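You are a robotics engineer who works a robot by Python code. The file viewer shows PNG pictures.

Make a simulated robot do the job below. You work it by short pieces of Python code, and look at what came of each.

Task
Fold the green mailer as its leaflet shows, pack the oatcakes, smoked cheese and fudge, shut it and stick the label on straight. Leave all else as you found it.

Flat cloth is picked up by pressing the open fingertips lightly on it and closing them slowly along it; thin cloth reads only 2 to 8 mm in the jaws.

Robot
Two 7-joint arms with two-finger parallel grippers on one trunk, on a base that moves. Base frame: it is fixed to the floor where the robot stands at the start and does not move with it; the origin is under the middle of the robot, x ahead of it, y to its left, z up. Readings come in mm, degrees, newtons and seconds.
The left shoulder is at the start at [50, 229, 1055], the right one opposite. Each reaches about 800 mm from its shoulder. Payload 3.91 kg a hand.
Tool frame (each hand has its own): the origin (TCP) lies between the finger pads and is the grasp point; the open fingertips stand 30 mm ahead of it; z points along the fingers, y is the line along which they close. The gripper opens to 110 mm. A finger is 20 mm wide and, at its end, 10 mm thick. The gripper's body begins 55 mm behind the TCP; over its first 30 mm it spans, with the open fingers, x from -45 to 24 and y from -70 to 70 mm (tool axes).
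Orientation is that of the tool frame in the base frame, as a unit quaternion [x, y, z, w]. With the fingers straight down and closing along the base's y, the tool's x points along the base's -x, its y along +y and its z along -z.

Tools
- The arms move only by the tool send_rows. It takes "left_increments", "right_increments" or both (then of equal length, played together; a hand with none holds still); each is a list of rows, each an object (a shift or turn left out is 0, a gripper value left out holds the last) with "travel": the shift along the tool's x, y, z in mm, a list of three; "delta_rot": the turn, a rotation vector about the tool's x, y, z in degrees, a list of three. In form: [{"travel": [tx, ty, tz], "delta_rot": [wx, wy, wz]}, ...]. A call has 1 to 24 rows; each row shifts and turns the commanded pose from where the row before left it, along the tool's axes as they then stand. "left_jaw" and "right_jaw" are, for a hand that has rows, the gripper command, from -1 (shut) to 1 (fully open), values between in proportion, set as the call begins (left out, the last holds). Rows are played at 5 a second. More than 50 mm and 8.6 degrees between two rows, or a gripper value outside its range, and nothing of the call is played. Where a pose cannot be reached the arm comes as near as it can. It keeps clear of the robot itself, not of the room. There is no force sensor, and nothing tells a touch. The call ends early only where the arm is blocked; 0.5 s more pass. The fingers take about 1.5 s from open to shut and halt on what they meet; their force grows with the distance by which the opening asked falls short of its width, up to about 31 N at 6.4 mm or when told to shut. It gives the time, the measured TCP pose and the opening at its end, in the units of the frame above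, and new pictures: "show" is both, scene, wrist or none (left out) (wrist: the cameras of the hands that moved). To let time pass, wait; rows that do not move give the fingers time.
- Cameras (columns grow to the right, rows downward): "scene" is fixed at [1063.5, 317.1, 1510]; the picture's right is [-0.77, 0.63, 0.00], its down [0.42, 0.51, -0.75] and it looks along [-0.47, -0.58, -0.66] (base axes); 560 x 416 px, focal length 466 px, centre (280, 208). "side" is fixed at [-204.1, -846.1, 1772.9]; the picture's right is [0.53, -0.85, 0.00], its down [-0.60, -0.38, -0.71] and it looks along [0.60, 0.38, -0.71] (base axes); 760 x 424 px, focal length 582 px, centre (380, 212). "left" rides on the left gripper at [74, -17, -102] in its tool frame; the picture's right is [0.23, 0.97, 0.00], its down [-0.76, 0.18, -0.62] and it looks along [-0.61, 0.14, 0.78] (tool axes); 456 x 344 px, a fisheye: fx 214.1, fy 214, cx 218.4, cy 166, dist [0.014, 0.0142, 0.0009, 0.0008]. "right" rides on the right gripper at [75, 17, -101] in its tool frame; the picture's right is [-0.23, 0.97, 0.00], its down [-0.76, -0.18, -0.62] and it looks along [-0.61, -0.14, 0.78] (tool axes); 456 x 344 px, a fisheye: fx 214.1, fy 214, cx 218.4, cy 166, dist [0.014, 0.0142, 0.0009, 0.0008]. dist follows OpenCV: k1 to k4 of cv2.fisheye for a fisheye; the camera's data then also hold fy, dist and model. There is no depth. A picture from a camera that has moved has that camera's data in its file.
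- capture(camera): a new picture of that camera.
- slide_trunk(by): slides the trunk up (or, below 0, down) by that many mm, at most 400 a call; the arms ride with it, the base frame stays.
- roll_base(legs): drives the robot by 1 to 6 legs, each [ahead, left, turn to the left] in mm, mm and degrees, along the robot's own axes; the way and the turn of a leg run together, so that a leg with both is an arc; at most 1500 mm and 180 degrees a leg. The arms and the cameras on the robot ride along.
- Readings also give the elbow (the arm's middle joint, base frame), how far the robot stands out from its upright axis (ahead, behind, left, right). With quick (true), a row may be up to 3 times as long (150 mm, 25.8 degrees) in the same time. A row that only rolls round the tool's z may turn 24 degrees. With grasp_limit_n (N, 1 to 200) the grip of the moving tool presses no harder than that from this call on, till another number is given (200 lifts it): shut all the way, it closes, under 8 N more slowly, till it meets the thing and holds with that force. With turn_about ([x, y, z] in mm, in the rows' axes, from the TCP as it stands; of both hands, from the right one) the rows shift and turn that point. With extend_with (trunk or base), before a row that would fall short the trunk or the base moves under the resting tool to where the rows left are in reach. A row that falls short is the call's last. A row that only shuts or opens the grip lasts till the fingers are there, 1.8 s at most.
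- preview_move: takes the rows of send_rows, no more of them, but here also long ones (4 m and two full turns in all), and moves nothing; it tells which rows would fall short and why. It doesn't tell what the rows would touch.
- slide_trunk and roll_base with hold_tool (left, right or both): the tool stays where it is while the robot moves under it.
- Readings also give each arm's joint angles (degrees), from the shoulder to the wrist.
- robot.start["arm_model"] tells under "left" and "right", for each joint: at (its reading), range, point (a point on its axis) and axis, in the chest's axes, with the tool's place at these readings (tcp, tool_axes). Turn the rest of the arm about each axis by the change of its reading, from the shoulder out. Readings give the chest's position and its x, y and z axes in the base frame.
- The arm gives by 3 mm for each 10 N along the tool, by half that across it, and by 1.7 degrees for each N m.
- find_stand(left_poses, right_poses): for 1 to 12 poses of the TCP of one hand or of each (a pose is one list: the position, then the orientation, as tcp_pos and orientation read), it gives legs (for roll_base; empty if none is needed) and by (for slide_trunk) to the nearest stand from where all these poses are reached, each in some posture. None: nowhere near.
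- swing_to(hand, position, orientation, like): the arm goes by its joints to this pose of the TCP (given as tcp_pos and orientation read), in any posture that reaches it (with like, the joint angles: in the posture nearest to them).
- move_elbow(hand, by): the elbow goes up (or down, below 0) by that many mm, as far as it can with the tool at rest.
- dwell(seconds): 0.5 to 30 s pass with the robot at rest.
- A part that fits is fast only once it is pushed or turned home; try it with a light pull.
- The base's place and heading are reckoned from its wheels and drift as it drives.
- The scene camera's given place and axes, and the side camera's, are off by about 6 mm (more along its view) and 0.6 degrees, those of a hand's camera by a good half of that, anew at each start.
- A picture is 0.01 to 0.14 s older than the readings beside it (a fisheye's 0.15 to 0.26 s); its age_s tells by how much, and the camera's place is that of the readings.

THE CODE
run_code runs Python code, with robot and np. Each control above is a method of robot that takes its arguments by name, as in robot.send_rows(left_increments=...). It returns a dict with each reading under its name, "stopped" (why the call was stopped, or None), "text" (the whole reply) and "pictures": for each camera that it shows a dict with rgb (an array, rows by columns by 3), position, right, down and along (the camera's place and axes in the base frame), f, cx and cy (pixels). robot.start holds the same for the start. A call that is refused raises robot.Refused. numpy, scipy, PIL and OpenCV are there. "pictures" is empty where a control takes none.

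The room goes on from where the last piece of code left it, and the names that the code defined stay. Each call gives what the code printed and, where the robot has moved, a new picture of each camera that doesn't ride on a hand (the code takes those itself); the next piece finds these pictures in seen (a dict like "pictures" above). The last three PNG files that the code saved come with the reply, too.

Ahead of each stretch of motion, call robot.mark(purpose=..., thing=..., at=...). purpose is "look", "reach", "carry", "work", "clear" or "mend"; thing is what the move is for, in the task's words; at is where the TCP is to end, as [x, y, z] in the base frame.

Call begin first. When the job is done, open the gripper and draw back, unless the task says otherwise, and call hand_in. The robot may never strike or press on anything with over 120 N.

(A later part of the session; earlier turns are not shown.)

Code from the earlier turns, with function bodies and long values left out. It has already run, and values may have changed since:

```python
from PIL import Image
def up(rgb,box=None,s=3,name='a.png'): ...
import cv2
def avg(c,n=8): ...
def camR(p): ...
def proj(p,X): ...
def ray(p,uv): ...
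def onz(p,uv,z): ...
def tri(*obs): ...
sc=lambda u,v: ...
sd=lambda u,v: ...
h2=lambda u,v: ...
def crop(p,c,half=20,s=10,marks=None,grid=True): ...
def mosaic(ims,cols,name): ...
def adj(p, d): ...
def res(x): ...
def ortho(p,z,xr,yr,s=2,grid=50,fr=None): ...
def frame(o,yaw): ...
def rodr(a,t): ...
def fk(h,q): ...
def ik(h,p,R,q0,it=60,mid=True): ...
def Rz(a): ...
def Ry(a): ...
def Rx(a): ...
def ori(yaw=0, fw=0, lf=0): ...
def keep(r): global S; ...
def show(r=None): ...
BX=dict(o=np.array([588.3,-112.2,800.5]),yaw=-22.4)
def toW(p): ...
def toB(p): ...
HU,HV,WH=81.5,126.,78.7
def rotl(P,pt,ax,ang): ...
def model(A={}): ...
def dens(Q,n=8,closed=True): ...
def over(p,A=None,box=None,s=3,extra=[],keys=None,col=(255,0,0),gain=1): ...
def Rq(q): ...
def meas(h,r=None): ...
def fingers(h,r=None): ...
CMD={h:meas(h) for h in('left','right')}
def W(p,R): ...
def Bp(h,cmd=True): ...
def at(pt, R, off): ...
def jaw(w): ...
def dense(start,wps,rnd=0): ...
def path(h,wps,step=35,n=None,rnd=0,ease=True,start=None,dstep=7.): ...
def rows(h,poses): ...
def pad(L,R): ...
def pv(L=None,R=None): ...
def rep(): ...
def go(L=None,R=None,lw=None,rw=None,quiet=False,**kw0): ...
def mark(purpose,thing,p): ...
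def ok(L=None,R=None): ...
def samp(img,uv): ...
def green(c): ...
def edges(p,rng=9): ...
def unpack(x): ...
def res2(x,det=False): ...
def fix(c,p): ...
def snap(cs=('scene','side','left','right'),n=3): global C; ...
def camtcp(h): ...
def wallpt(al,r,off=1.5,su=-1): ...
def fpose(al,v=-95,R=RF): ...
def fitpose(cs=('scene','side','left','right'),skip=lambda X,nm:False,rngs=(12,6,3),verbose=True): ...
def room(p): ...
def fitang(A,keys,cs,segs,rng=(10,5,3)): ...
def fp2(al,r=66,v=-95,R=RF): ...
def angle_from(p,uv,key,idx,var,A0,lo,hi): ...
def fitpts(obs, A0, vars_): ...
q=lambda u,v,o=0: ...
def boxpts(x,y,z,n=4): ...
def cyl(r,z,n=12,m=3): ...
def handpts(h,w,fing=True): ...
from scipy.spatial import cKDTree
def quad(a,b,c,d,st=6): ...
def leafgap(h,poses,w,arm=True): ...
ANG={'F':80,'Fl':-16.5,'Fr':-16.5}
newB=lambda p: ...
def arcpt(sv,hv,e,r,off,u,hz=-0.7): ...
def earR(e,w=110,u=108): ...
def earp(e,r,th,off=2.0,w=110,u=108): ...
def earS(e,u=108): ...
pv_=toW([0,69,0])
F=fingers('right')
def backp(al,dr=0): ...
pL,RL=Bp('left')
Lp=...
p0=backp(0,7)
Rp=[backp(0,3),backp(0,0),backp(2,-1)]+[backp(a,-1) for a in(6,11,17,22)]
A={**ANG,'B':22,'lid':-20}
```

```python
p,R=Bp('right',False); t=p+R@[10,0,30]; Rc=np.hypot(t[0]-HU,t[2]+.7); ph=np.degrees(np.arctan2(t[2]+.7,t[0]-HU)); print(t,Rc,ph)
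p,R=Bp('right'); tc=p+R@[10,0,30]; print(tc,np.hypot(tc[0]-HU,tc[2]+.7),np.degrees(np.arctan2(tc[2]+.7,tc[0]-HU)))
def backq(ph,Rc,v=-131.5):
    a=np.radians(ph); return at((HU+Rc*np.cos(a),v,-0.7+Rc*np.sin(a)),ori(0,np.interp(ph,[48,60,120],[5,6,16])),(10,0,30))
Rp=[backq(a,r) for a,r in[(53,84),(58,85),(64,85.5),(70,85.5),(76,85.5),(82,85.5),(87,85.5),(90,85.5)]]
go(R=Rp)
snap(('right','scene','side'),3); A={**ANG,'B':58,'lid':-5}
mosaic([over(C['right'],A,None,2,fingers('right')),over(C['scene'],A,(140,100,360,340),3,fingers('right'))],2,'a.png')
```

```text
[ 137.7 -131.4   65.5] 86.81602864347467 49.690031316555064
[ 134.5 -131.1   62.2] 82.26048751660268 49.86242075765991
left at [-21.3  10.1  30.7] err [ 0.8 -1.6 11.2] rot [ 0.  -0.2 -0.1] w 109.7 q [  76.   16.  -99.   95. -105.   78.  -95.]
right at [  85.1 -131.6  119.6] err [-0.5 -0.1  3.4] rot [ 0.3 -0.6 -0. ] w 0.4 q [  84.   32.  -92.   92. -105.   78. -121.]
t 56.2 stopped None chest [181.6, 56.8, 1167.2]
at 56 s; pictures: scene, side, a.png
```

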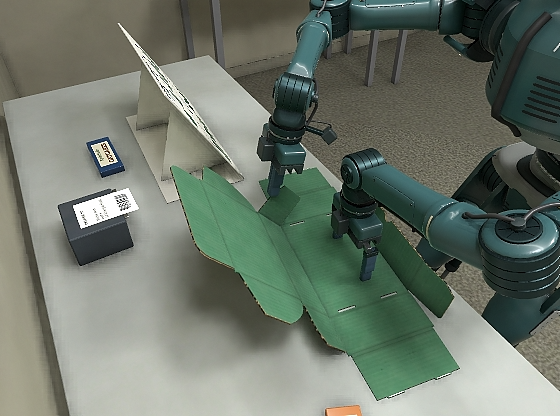

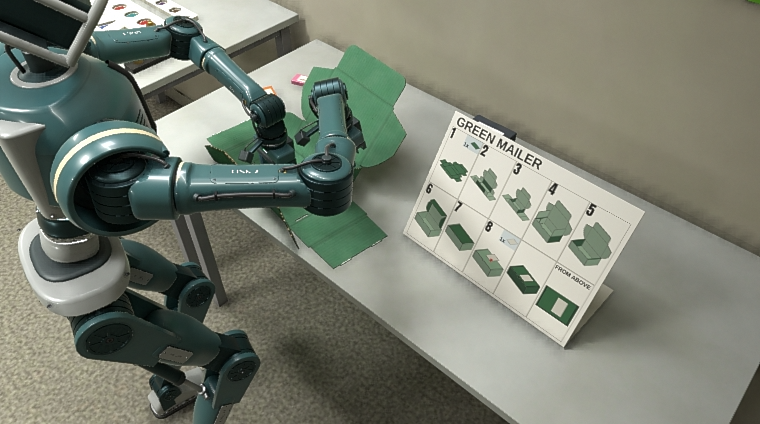

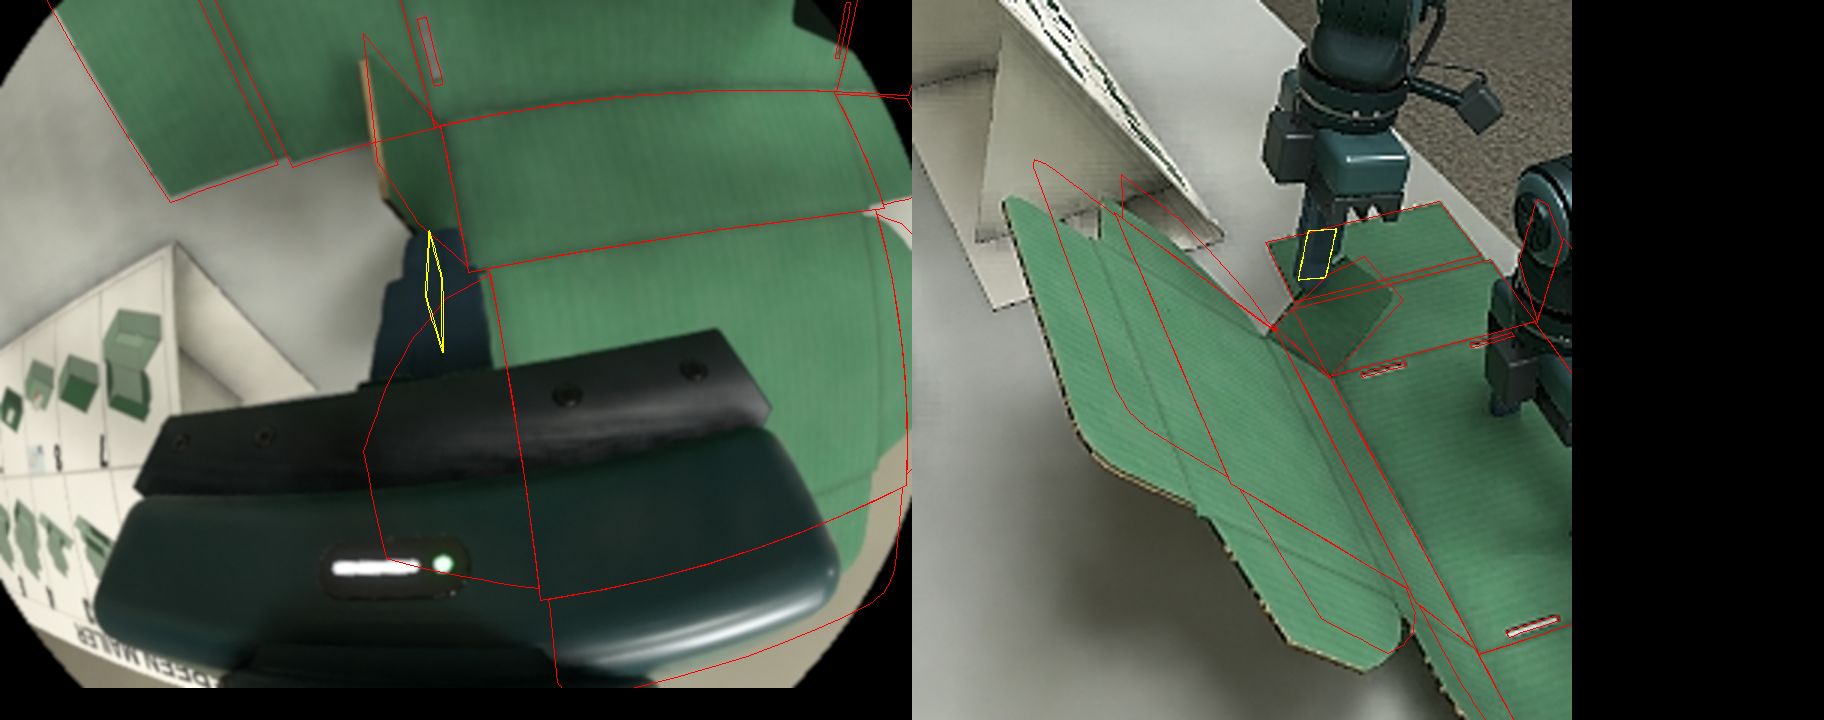

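```python
Rp=[backq(a,r) for a,r in[(94,85.2),(100,85),(106,84.5),(112,84),(117,83.5),(122,83),(125,82.5)]]
if ok(None,Rp):
    go(R=Rp)
    snap(); A={**ANG,'B':88,'lid':-3}
    mosaic([over(C['right'],A,None,2,fingers('right')),over(C['left'],A,None,2)],2,'a.png')
    mosaic([over(C['scene'],A,(200,100,470,400),3,fingers('right')),over(C['side'],A,(200,10,440,280),3.3,fingers('right'))],2,'b.png')
```

```text
7 rows: every row is in reach
left at [-21.4  10.2  30.7] err [ 0.7 -1.5 11.2] rot [-0.  -0.5 -0.1] w 109.7 q [  76.   16.  -99.   95. -106.   78.  -95.]
right at [  31.3 -129.6  106.9] err [-4.3  1.9  8.4] rot [ 0.  -0.2  0.2] w 0.4 q [  82.   38.  -95.  109. -114.   77. -110.]
t 57.9 stopped None chest [180.2, 57.7, 1168.5]
at 58 s; pictures: scene, side, a.png, b.png
```

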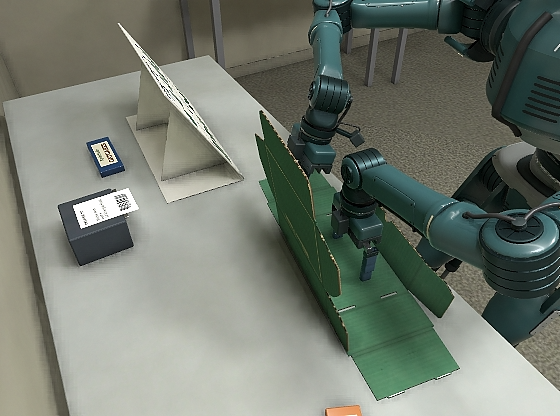

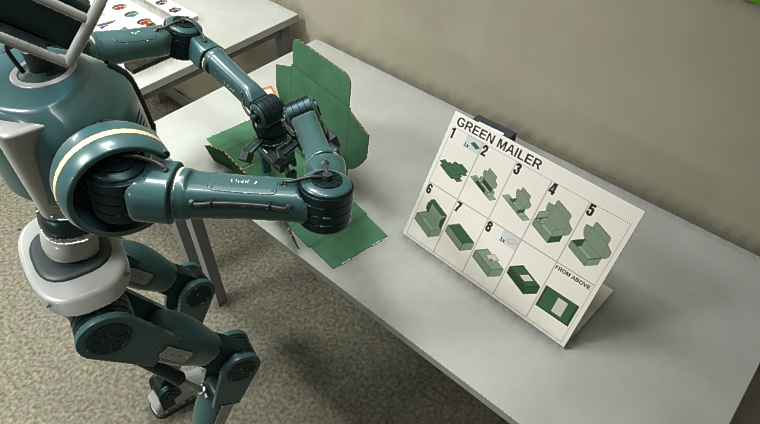

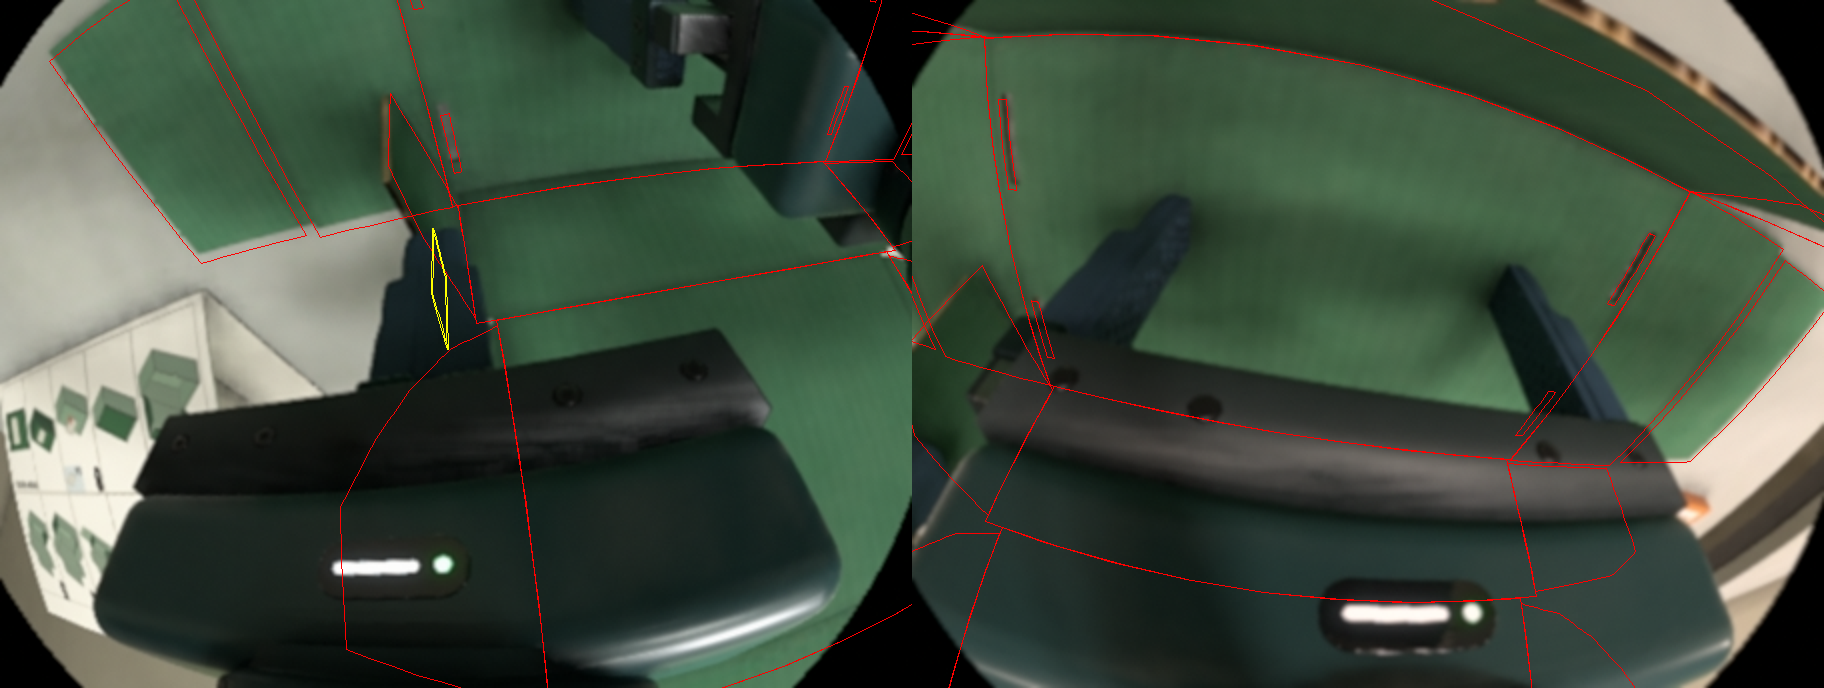

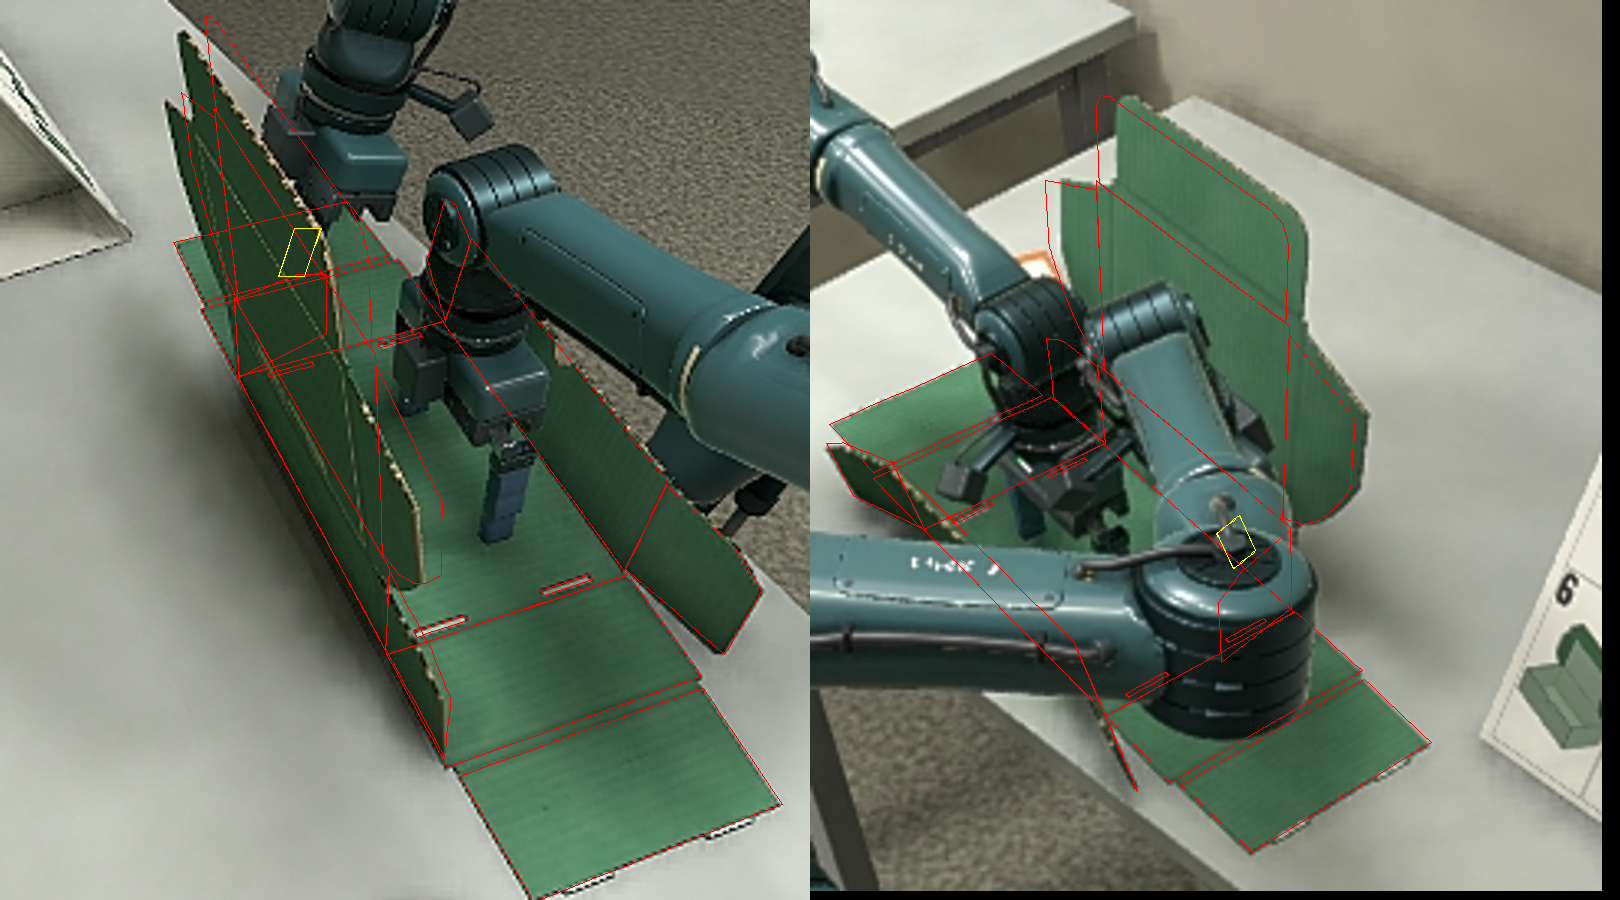

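```python
snap(n=5)
fitpose(skip=lambda X,nm:abs(X[0])>82,rngs=(6,3)); rep()
mosaic([crop(C['scene'],(340,325),(25,35),12,[proj(C['scene'],dens(toW(model({'B':a})['Bl']))) for a in(80,85,90)]),crop(C['right'],(210,90),(50,70),6,[proj(C['right'],dens(toW(model({'B':a,'Br':77.5})['Br']))) for a in(85,90)]),crop(C['left'],(30,165),(30,50),8,[proj(C['left'],dens(toW(model({'B':a,'Br':77.5})['Br']))) for a in(85,90)])],3,'b.png')
Image.open('b.png').resize((1600,747)).save('b.png')
over(C['right'],None,(170,30,270,150),7,gain=2).save('c.png')
```

```text
pose [581.3 -98.8 -17.9] [26, 25, 8, 12] 0.13
left at [-20.7  10.2  30.7] err [ 0.7 -1.5 11.2] rot [-0.  -0.5 -0.1] w 109.7 q [  76.   16.  -99.   95. -106.   78.  -95.]
right at [  32.7 -129.3  106.9] err [-4.3  1.9  8.4] rot [ 0.  -0.2  0.2] w 0.4 q [  82.   38.  -95.  109. -114.   77. -110.]
t 57.9 stopped None chest [180.2, 57.7, 1168.5]
at 58 s; pictures: b.png, c.png
```

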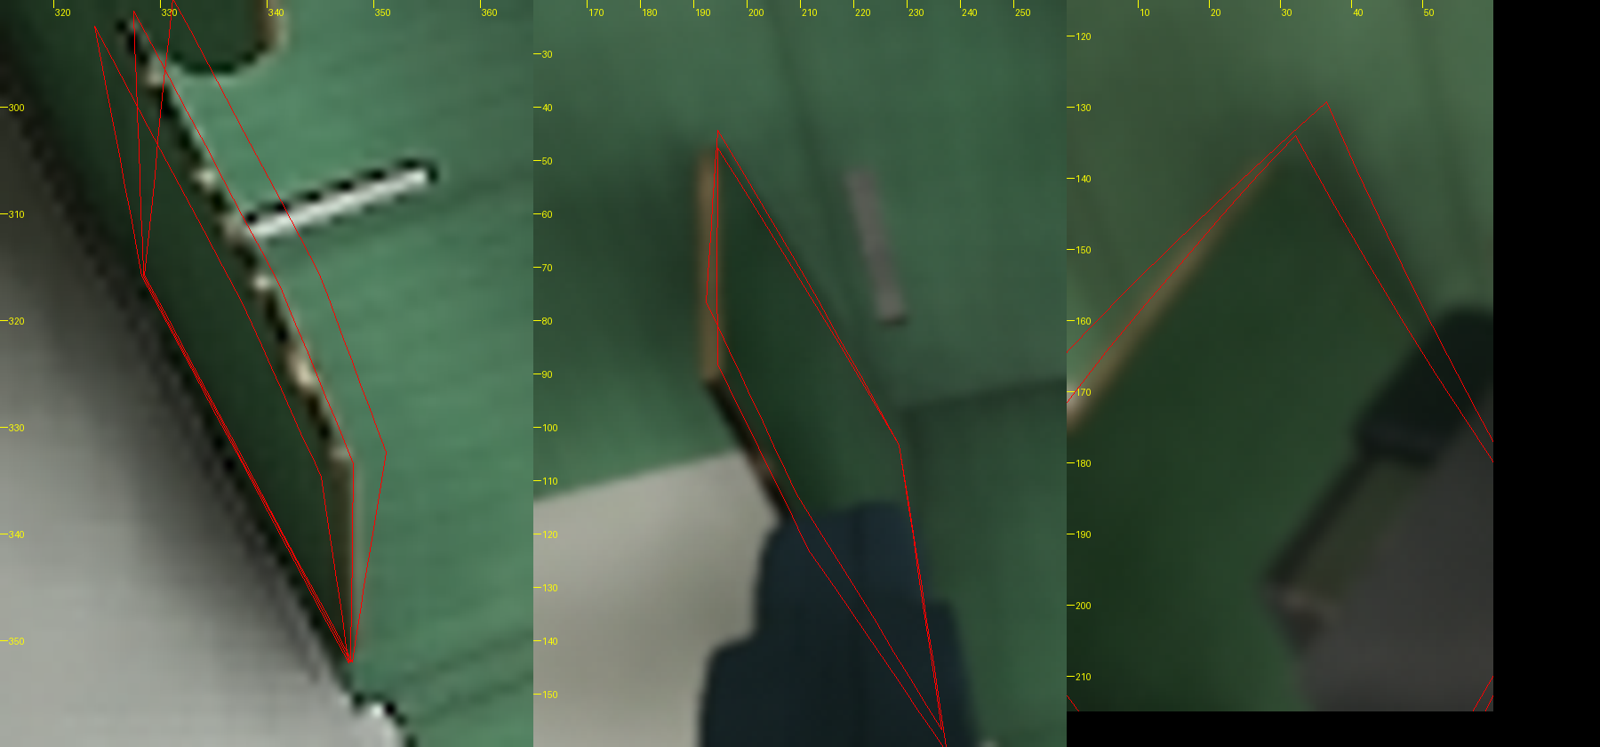

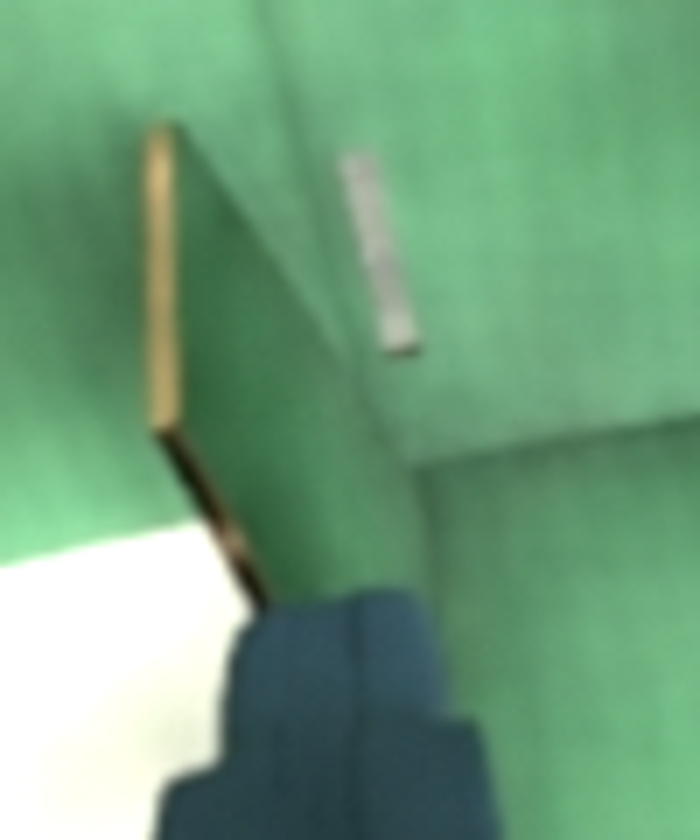

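```python
pm,Rm=Bp('right',False); cpt=np.array([3,-6,30.]); c0=pm+Rm@cpt; print(c0)
Rn=ori(0,15,5)
c1=c0+[-7.5+1.1,0.3,-6.0-1.4-8.0]
pc,Rc_=Bp('right'); cc=pc+Rc_@cpt; print(cc,c1)
Rp=path('right',[at(c1,Rn,cpt)],n=4,ease=False)
mark('work','green mailer, back wall',Rp[-1][0]); go(R=Rp); snap(n=4)
pm,Rm=Bp('right',False); print(pm+Rm@cpt)
mosaic([crop(C['scene'],(340,325),(25,35),10,[proj(C['scene'],dens(toW(model({'B':a})['Bl']))) for a in(85,90)]),over(C['right'],None,(170,30,270,150),5.8,gain=2)],2,'b.png')
```

```text
[  38.2 -135.3   77.2]
[  42.3 -137.2   68.8] [  31.8 -135.    61.8]
left at [-20.7  10.2  30.7] err [ 0.7 -1.5 11.2] rot [-0.  -0.5 -0.1] w 109.7 q [  76.   16.  -99.   94. -106.   78.  -95.]
right at [  24.  -130.6   99.7] err [-2.9  1.   7.7] rot [-0.  -0.2  0.1] w 0.4 q [  80.   42.  -94.  110. -113.   73. -110.]
t 59.1 stopped None chest [179.9, 57.8, 1168.5]
[  29.  -133.9   69.5]
at 59 s; pictures: scene, side, b.png
```

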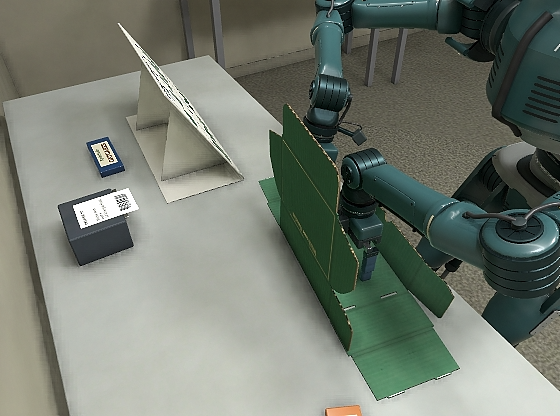

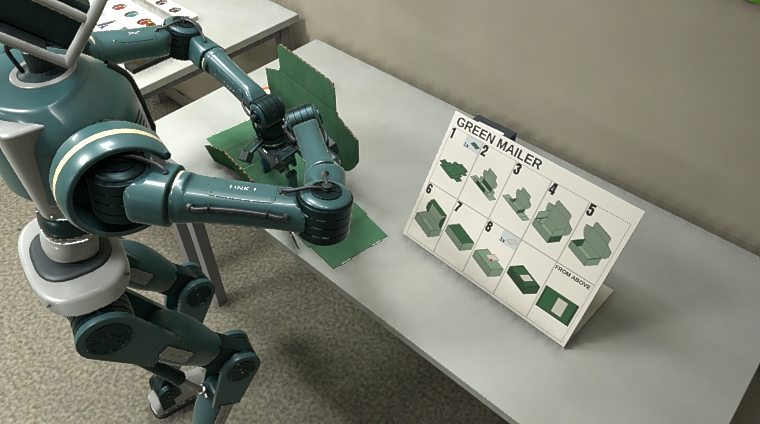

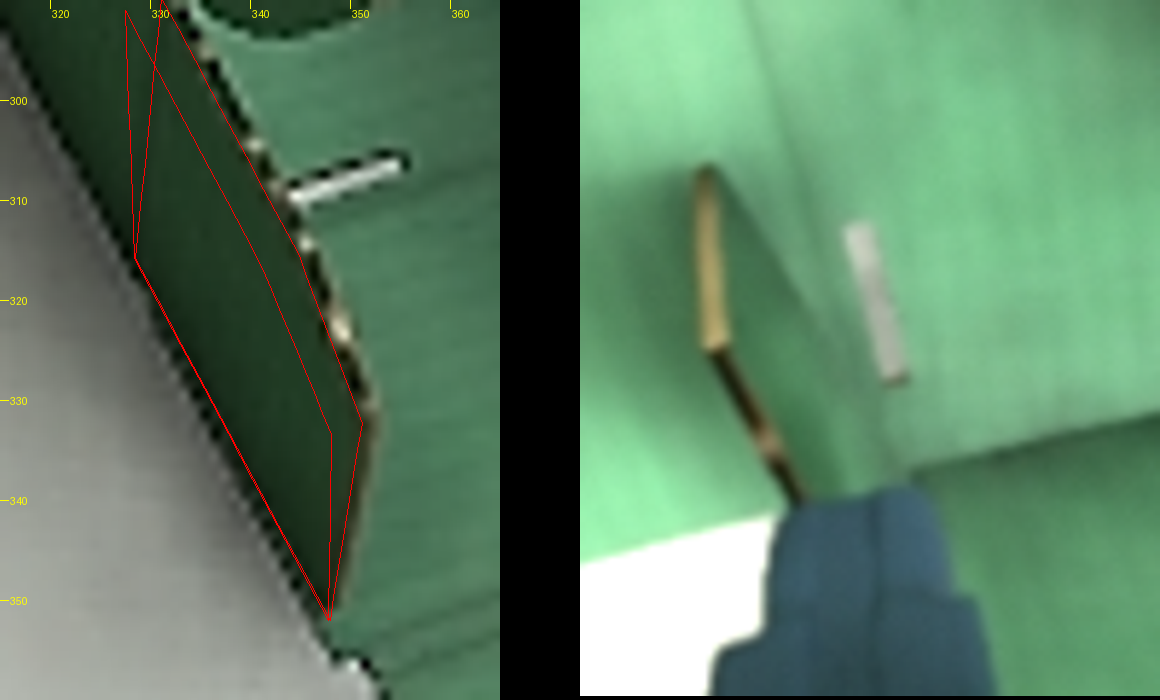

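```python
from matplotlib.path import Path as MPath
```

```text
Traceback (most recent call last):
  File "code42", line 2, in <module>
    from matplotlib.path import Path as MPath
ModuleNotFoundError: No module named 'matplotlib'
at 59 s; pictures: none, as the robot has not moved
```

```python
def polypts(Q,st=4):
    Q=np.asarray(Q,float); e1=Q[1]-Q[0]; e1/=np.linalg.norm(e1); n=np.cross(e1,Q[2]-Q[0]); n/=np.linalg.norm(n); e2=np.cross(n,e1)
    q=np.c_[(Q-Q[0])@e1,(Q-Q[0])@e2].astype(np.float32)
    G=[(a,b) for a in np.arange(q[:,0].min(),q[:,0].max(),st) for b in np.arange(q[:,1].min(),q[:,1].max(),st) if cv2.pointPolygonTest(q,(float(a),float(b)),False)>=0]
    G=np.array(G).reshape(-1,2); return np.vstack([Q[0]+G[:,:1]*e1+G[:,1:]*e2,dens(Q,20)])
def fingpts(w,k): return np.vstack([boxpts((-10,10),(k*w/2,k*(w/2+10)),(5,30),6),boxpts((-10,10),(k*w/2,k*(w/2+16)),(-55,5),8)])
def gaps(h,poses,w,A,keys=None,fing=()):
    m=model(A); Q=np.vstack([handpts(h,w,False)]+[fingpts(w,k) for k in fing]); out={}
    for k in keys or ['F','B','Fl','Fr','Bl','Br','lid','tuck','Dl','Dr','Sl','Sr','Il','Ir']:
        T=cKDTree(polypts(m[k])); d=[T.query(Q@R.T+p)[0].min() for p,R in poses]
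        if min(d)<25: out[k]=(round(min(d)),int(np.argmin(d)))
    return out
def handgap(L,R,wl,wr):
    L,R=pad(L,R); a,b=handpts('left',wl),handpts('right',wr)
    return round(min(cKDTree(a@l[1].T+l[0]).query(b@r[1].T+r[0])[0].min() for l,r in zip(L,R)))
ANG.update(B=92,lid=-3,Br=77)
mosaic([over(C['scene'],ANG,(200,80,470,400),2.6),over(C['side'],ANG,(200,10,440,280),3)],2,'b.png')
def earsweep(name,e,R,k,w,r,ztip,A):
    # pose at which finger k touches the outer face of ear name when it stands at angle e
    Q=model({**A,name:e})[name]; up_=Q[4]-Q[0]; up_/=np.linalg.norm(up_); rad=Q[1]-Q[0]; rad-=up_*(rad@up_); rad/=np.linalg.norm(rad)
    Q2=model({**A,name:e+1})[name]; n=np.cross(up_,rad); n*=np.sign(n@(Q2[1]-Q[1]))   # way the ear moves
    tip=np.array([0,k*(w/2+5),30.]); X=Q[0]+rad*r; X=X+up_*(ztip-X[2])/up_[2]; p=X-R@tip
    Fp=fingpts(w,k)@R.T+p; hgt=(Fp-Q[0])@up_; rr=(Fp-Q[0])@rad; sel=(hgt<np.interp(rr,[0,52,76.5],[73.5,70,58]))&(rr<78)
    p=p-n*(((Fp[sel]-Q[0])@n).max()+1.5); return p,R
RB=ori(0,25,-5)
sw=[earsweep('Bl',e,RB,-1,110,60,42,ANG) for e in range(-8,167,6)]
for e,po in list(zip(range(-8,167,6),sw))[::3]: print(e,po[0]+po[1]@[0,-60,30],gaps('left',[po],110,{**ANG,'Bl':e},fing=(1,)))
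print(handgap(sw,[Bp('right')],110,0))
CHEESE=room([[778,133,802],[815,110,802]]) if False else [room(p) for p in([778,133,802],[815,110,802],[880,205,802],[845,232,802])]
print(toB(CHEESE))
```

```text
-8 [112.1 179.1  42.8] {'Dl': (1, 0)}
10 [ 94.2 186.4  42.9] {'Dl': (3, 0)}
28 [ 71.8 186.6  42.7] {'Dl': (21, 0)}
46 [ 51.7 180.1  42.5] {}
64 [ 31.5 160.4  42.2] {}
82 [ 21.7 139.3  42. ] {}
100 [ 19.6 120.1  42. ] {}
118 [ 22.4 103.6  41.8] {}
136 [30.2 87.7 41.7] {}
154 [43.1 74.2 41.6] {}
137
[[113.6 287.   -0.3]
 [156.  277.1  -0.3]
 [187.1 388.   -0.3]
 [145.3 402.3  -0.3]]
at 59 s; pictures: b.png
```

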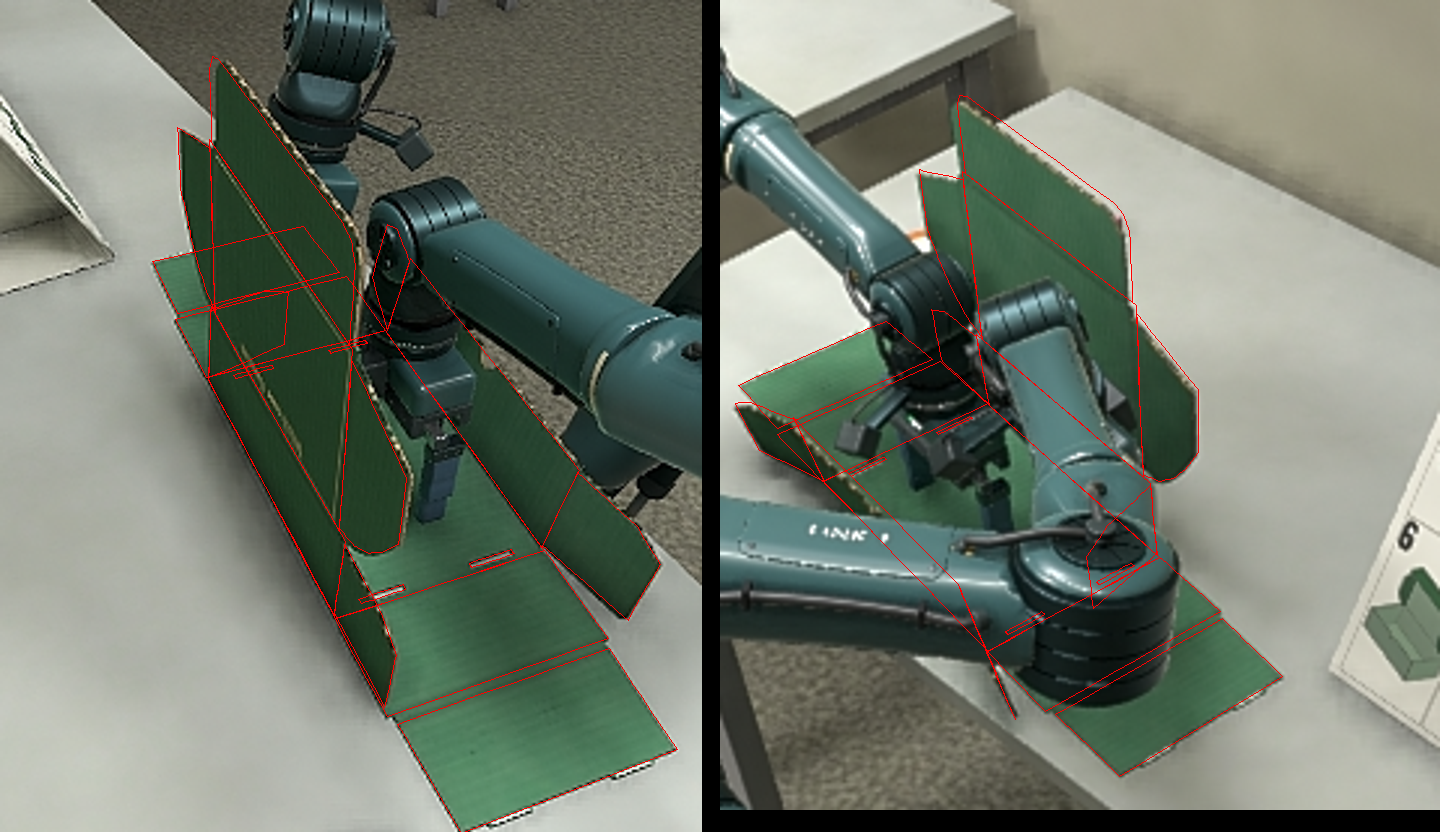

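```python
ANG.update(lid=-2)
WL=80
def RBe(e): return ori(0,25,np.interp(e,[20,80],[-13,-4]))
def blp(e): return earsweep('Bl',e,RBe(e),-1,WL,np.interp(e,[0,40,70],[73,62,58]),np.interp(e,[0,40],[46,40]),ANG)
pL,RL=Bp('left'); st=blp(-7); tipof=lambda po,k,w:po[0]+po[1]@[0,k*(w/2+5),30]
print(st[0],tipof(st,-1,WL),tipof(st,1,WL))
wp=[(np.r_[pL[:2],45],RL),((-15,90,95),ori(0,8,-3)),((0,225,112),ori(0,18,-10)),(st[0]+[-30,14,38],st[1]),(st[0]+[2,8,22],st[1]),st]
Lp=[(np.r_[pL[:2],33],RL)]+path('left',wp,rnd=18,start=(np.r_[pL[:2],33],RL),step=32)
print(gaps('left',Lp[:5],110,ANG,fing=(1,-1)),gaps('left',Lp[5:],WL,ANG,fing=(1,-1)),handgap(Lp,[Bp('right')],110,0))
es=list(range(0,173,6)); sw=[blp(e) for e in es]
print([(e,gaps('left',[po],WL,{**ANG,'Bl':e},fing=(1,))) for e,po in zip(es,sw) if gaps('left',[po],WL,{**ANG,'Bl':e},fing=(1,))])
ok(Lp+sw[::3])
```

```text
[ 95.1 243.1  63. ] [107.8 193.1  46.7] [107.8 280.8  26.4]
{} {'Bl': (9, 8), 'Dl': (14, 8)} 23
[(0, {'Dl': (17, 0)}), (6, {'Dl': (18, 0), 'Il': (21, 0)}), (12, {'Dl': (21, 0), 'Il': (19, 0)}), (18, {'Dl': (24, 0), 'Il': (19, 0)}), (24, {'Il': (19, 0)}), (30, {'Il': (19, 0)}), (36, {'Il': (20, 0)}), (42, {'Il': (20, 0)}), (48, {'Il': (22, 0)}), (54, {'Il': (23, 0)}), (60, {'Il': (25, 0)}), (162, {'lid': (23, 0), 'Dl': (23, 0)}), (168, {'lid': (17, 0), 'Dl': (17, 0)})]
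24 rows: every row is in reach
at 59 s; pictures: scene, side
```

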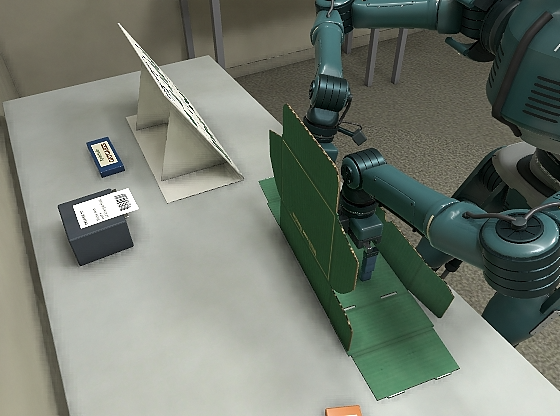

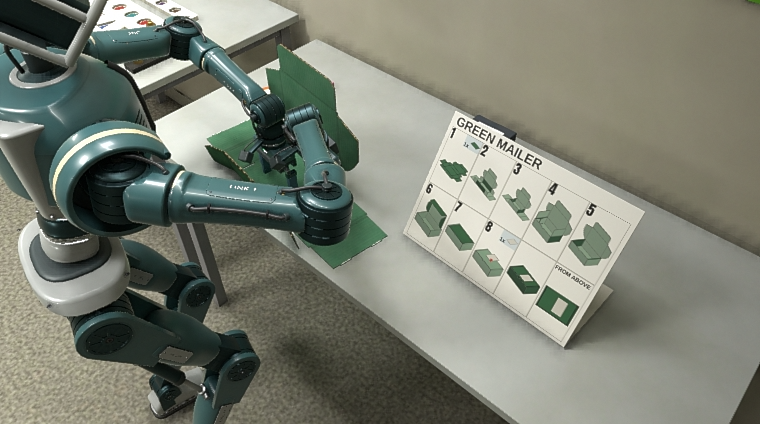

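```python
mark('reach','green mailer, left back ear',st[0])
go(L=Lp[:2],quiet=True); go(L=Lp[2:],lw=WL)
snap(n=3); fitpose(skip=lambda X,nm:abs(X[0])>82,rngs=(6,3))
F=fingers('left')
mosaic([over(C['left'],ANG,None,2,F),over(C['scene'],ANG,(270,200,470,416),3.2,F)],2,'a.png')
```

```text
left at [ 95.  243.3  64.1] err [-0.2  0.2  1.1] rot [0.1 0.  0. ] w 79.9 q [  77.   59.  -99.  105. -118.   48. -117.]
right at [  25.7 -131.4  100.8] err [-1.2  0.2  8.8] rot [ 0.1 -0.3  0. ] w 0.4 q [  80.   42.  -94.  110. -113.   72. -110.]
t 63.3 stopped None chest [181.3, 56.3, 1170.4]
pose [583.6 -99.3 -17.9] [23, 31, 9, 11] 0.1
at 63 s; pictures: scene, side, a.png
```

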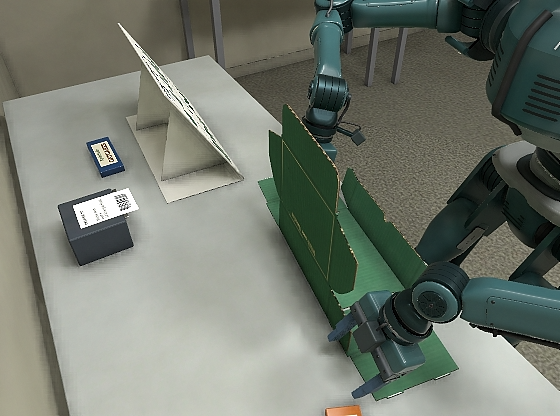

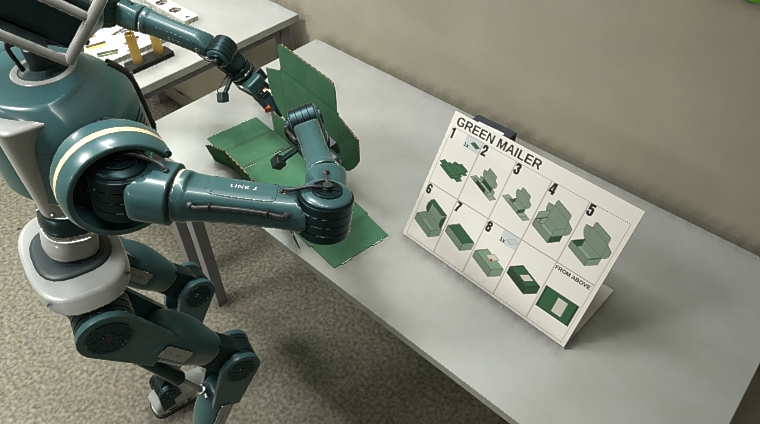

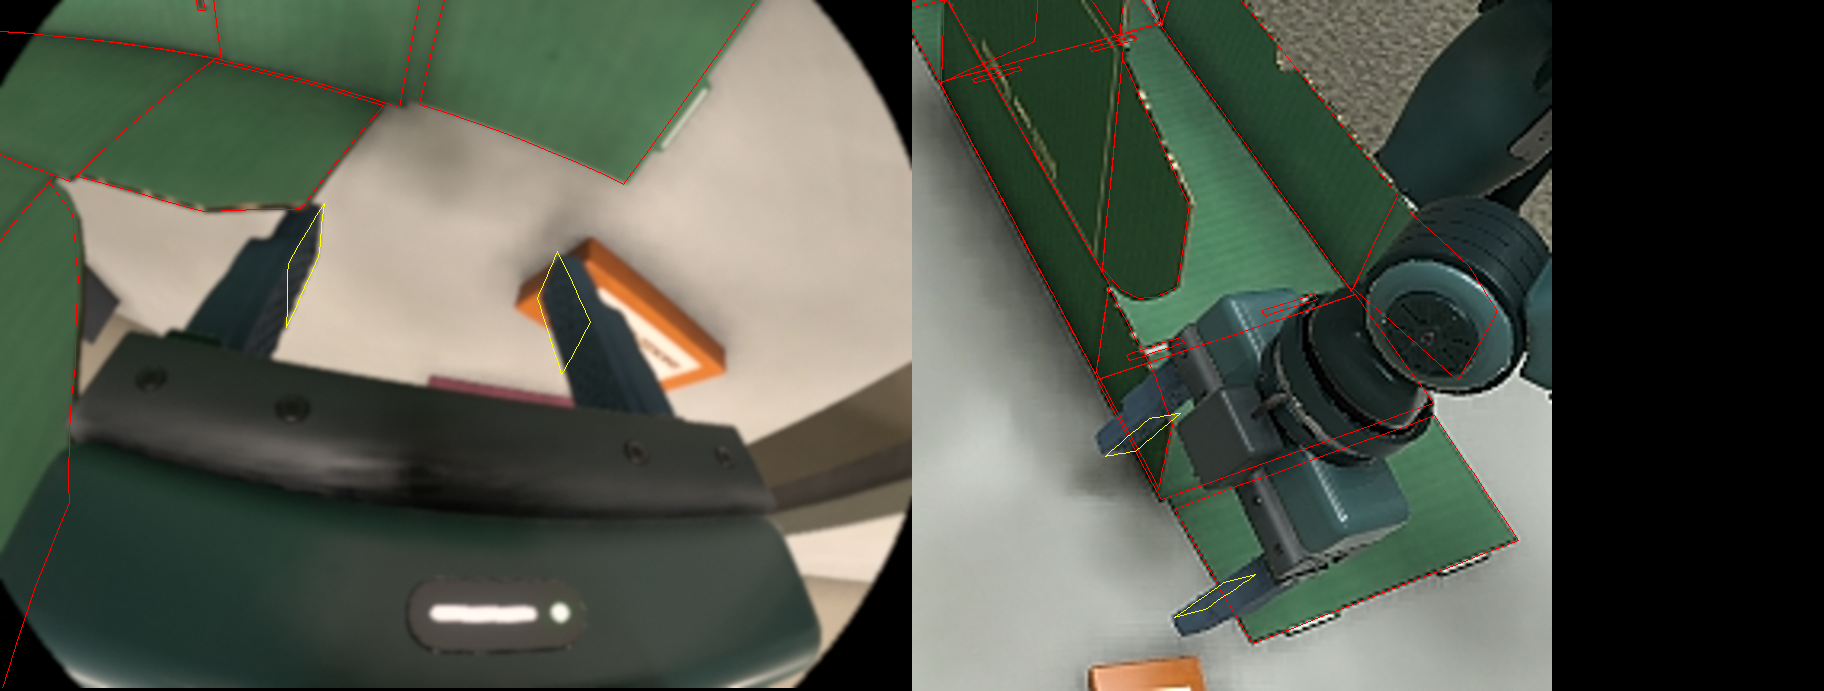

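```python
HOLD=Bp('right'); HOLDW=CMD['right']
def hold(f):  # f=0 pressed, f=1 eased
    p,R=toB(HOLDW[0]),Rz(-BX['yaw'])@HOLDW[1]; return p+f*np.array([1.0,0,5.7]),R
es=[-2,6,16,27,38,49,60,71,83,95,107,119,131,143,154,163,169,172]
Lp=[blp(e) for e in es]; Rp=[hold(np.interp(e,[38,58,122,140],[0,1,1,0])) for e in es]
mark('work','green mailer, left back ear',Lp[-1][0]); go(Lp,Rp)
snap(n=2); a=over(C['left'],{**ANG,'Bl':172},None,2,fingers('left'))
es=[165,152,138,122,106,92,80,70,66]
Lp=[blp(e) for e in es]; Rp=[hold(np.interp(e,[66,80,135,160],[0.3,1,1,0])) for e in es]
mark('clear','green mailer, left back ear',Lp[-1][0]); go(Lp,Rp)
snap(n=3); fitpose(skip=lambda X,nm:abs(X[0])>82,rngs=(8,3))
mosaic([a,over(C['left'],{**ANG,'Bl':86},None,2,fingers('left'))],2,'a.png')
```

```text
left at [ 46.9 112.6  63.5] err [-1.3 -1.3 -0.1] rot [-0.3  0.1  0.2] w 79.8 q [  76.   38.  -98.  111. -132.   71.  -93.]
right at [  24.7 -131.3   99.9] err [0.3 0.6 7.9] rot [-0.  -0.6 -0.3] w 0.4 q [  80.   42.  -94.  110. -114.   72. -110.]
t 67.2 stopped None chest [182.0, 55.6, 1169.7]
left at [ 20.8 210.4  62.3] err [-0.2  0.1 -0.2] rot [-0.1 -0.2  0.2] w 79.9 q [  75.   58. -100.  121. -133.   62. -100.]
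right at [  24.9 -131.4   99.9] err [0.2 0.5 6.2] rot [ 0.  -0.4 -0.1] w 0.4 q [  80.   41.  -94.  110. -113.   73. -110.]
t 69.5 stopped None chest [182.0, 55.5, 1169.7]
pose [ 583.8 -100.7  -17.5] [23, 25, 10, 11] 0.18
at 69 s; pictures: scene, side, a.png
```

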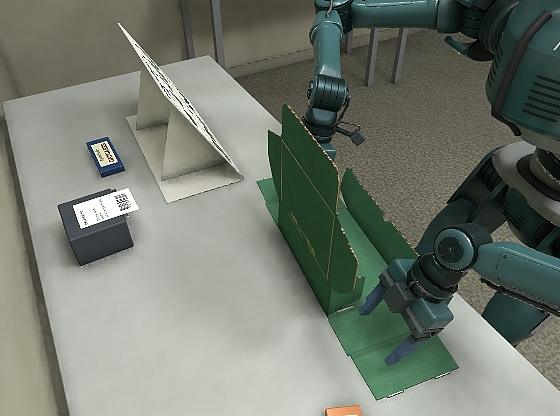

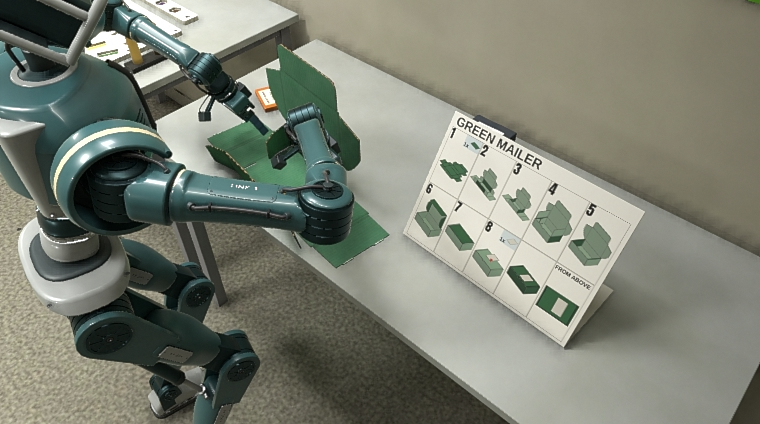

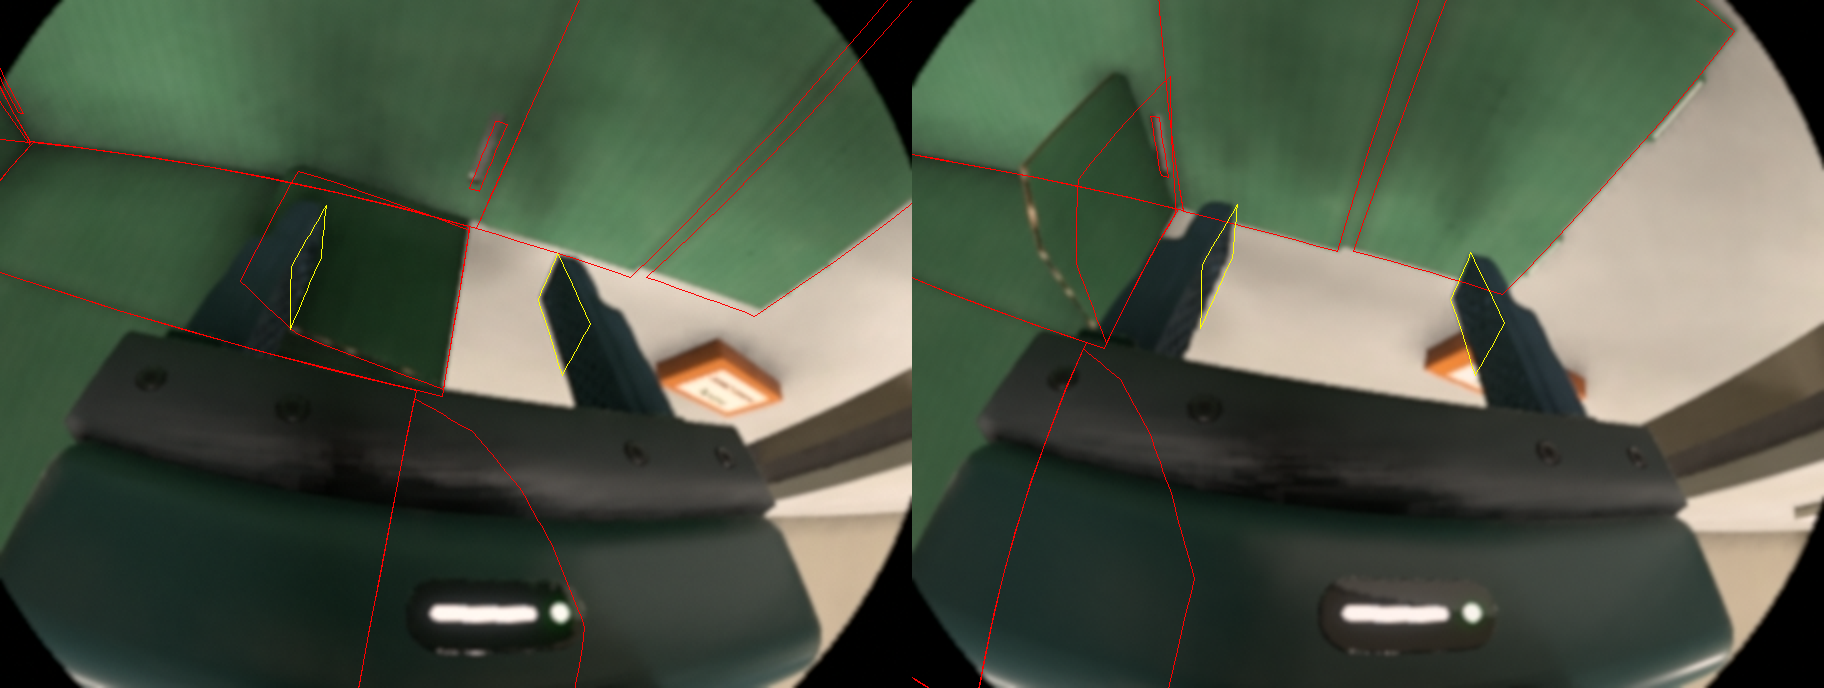

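```python
A=fitpts([(C['left'],np.array([1023-912,172])/2,'Bl',2)],{**ANG,'Bl':100},['Bl'])
a=over(C['left'],A,(0,0,228,200),3.5)
mark('work','green mailer, left back ear',hold(1.3)[0]); go(R=[hold(0.9),hold(1.3)])
snap(n=3)
mosaic([a,over(C['left'],A,(0,0,228,200),3.5)],2,'a.png')
crop(C['scene'],(335,290),(40,40),10,[proj(C['scene'],dens(toW(model({'B':a_})['B']))) for a_ in(88,92)]).save('b.png')
```

```text
{'Bl': 102.9} [0.  0.2]
left at [ 21.9 211.3  61.9] err [ 0.  -0.2 -0.6] rot [-0.3 -0.1  0.2] w 79.9 q [  75.   58. -100.  121. -133.   62. -100.]
right at [  23.2 -130.1  102.3] err [-0.9  0.7  2.9] rot [0.1 0.1 0. ] w 0.4 q [  80.   41.  -94.  110. -113.   73. -111.]
t 70.1 stopped None chest [182.5, 55.3, 1169.8]
at 70 s; pictures: scene, side, a.png, b.png
```

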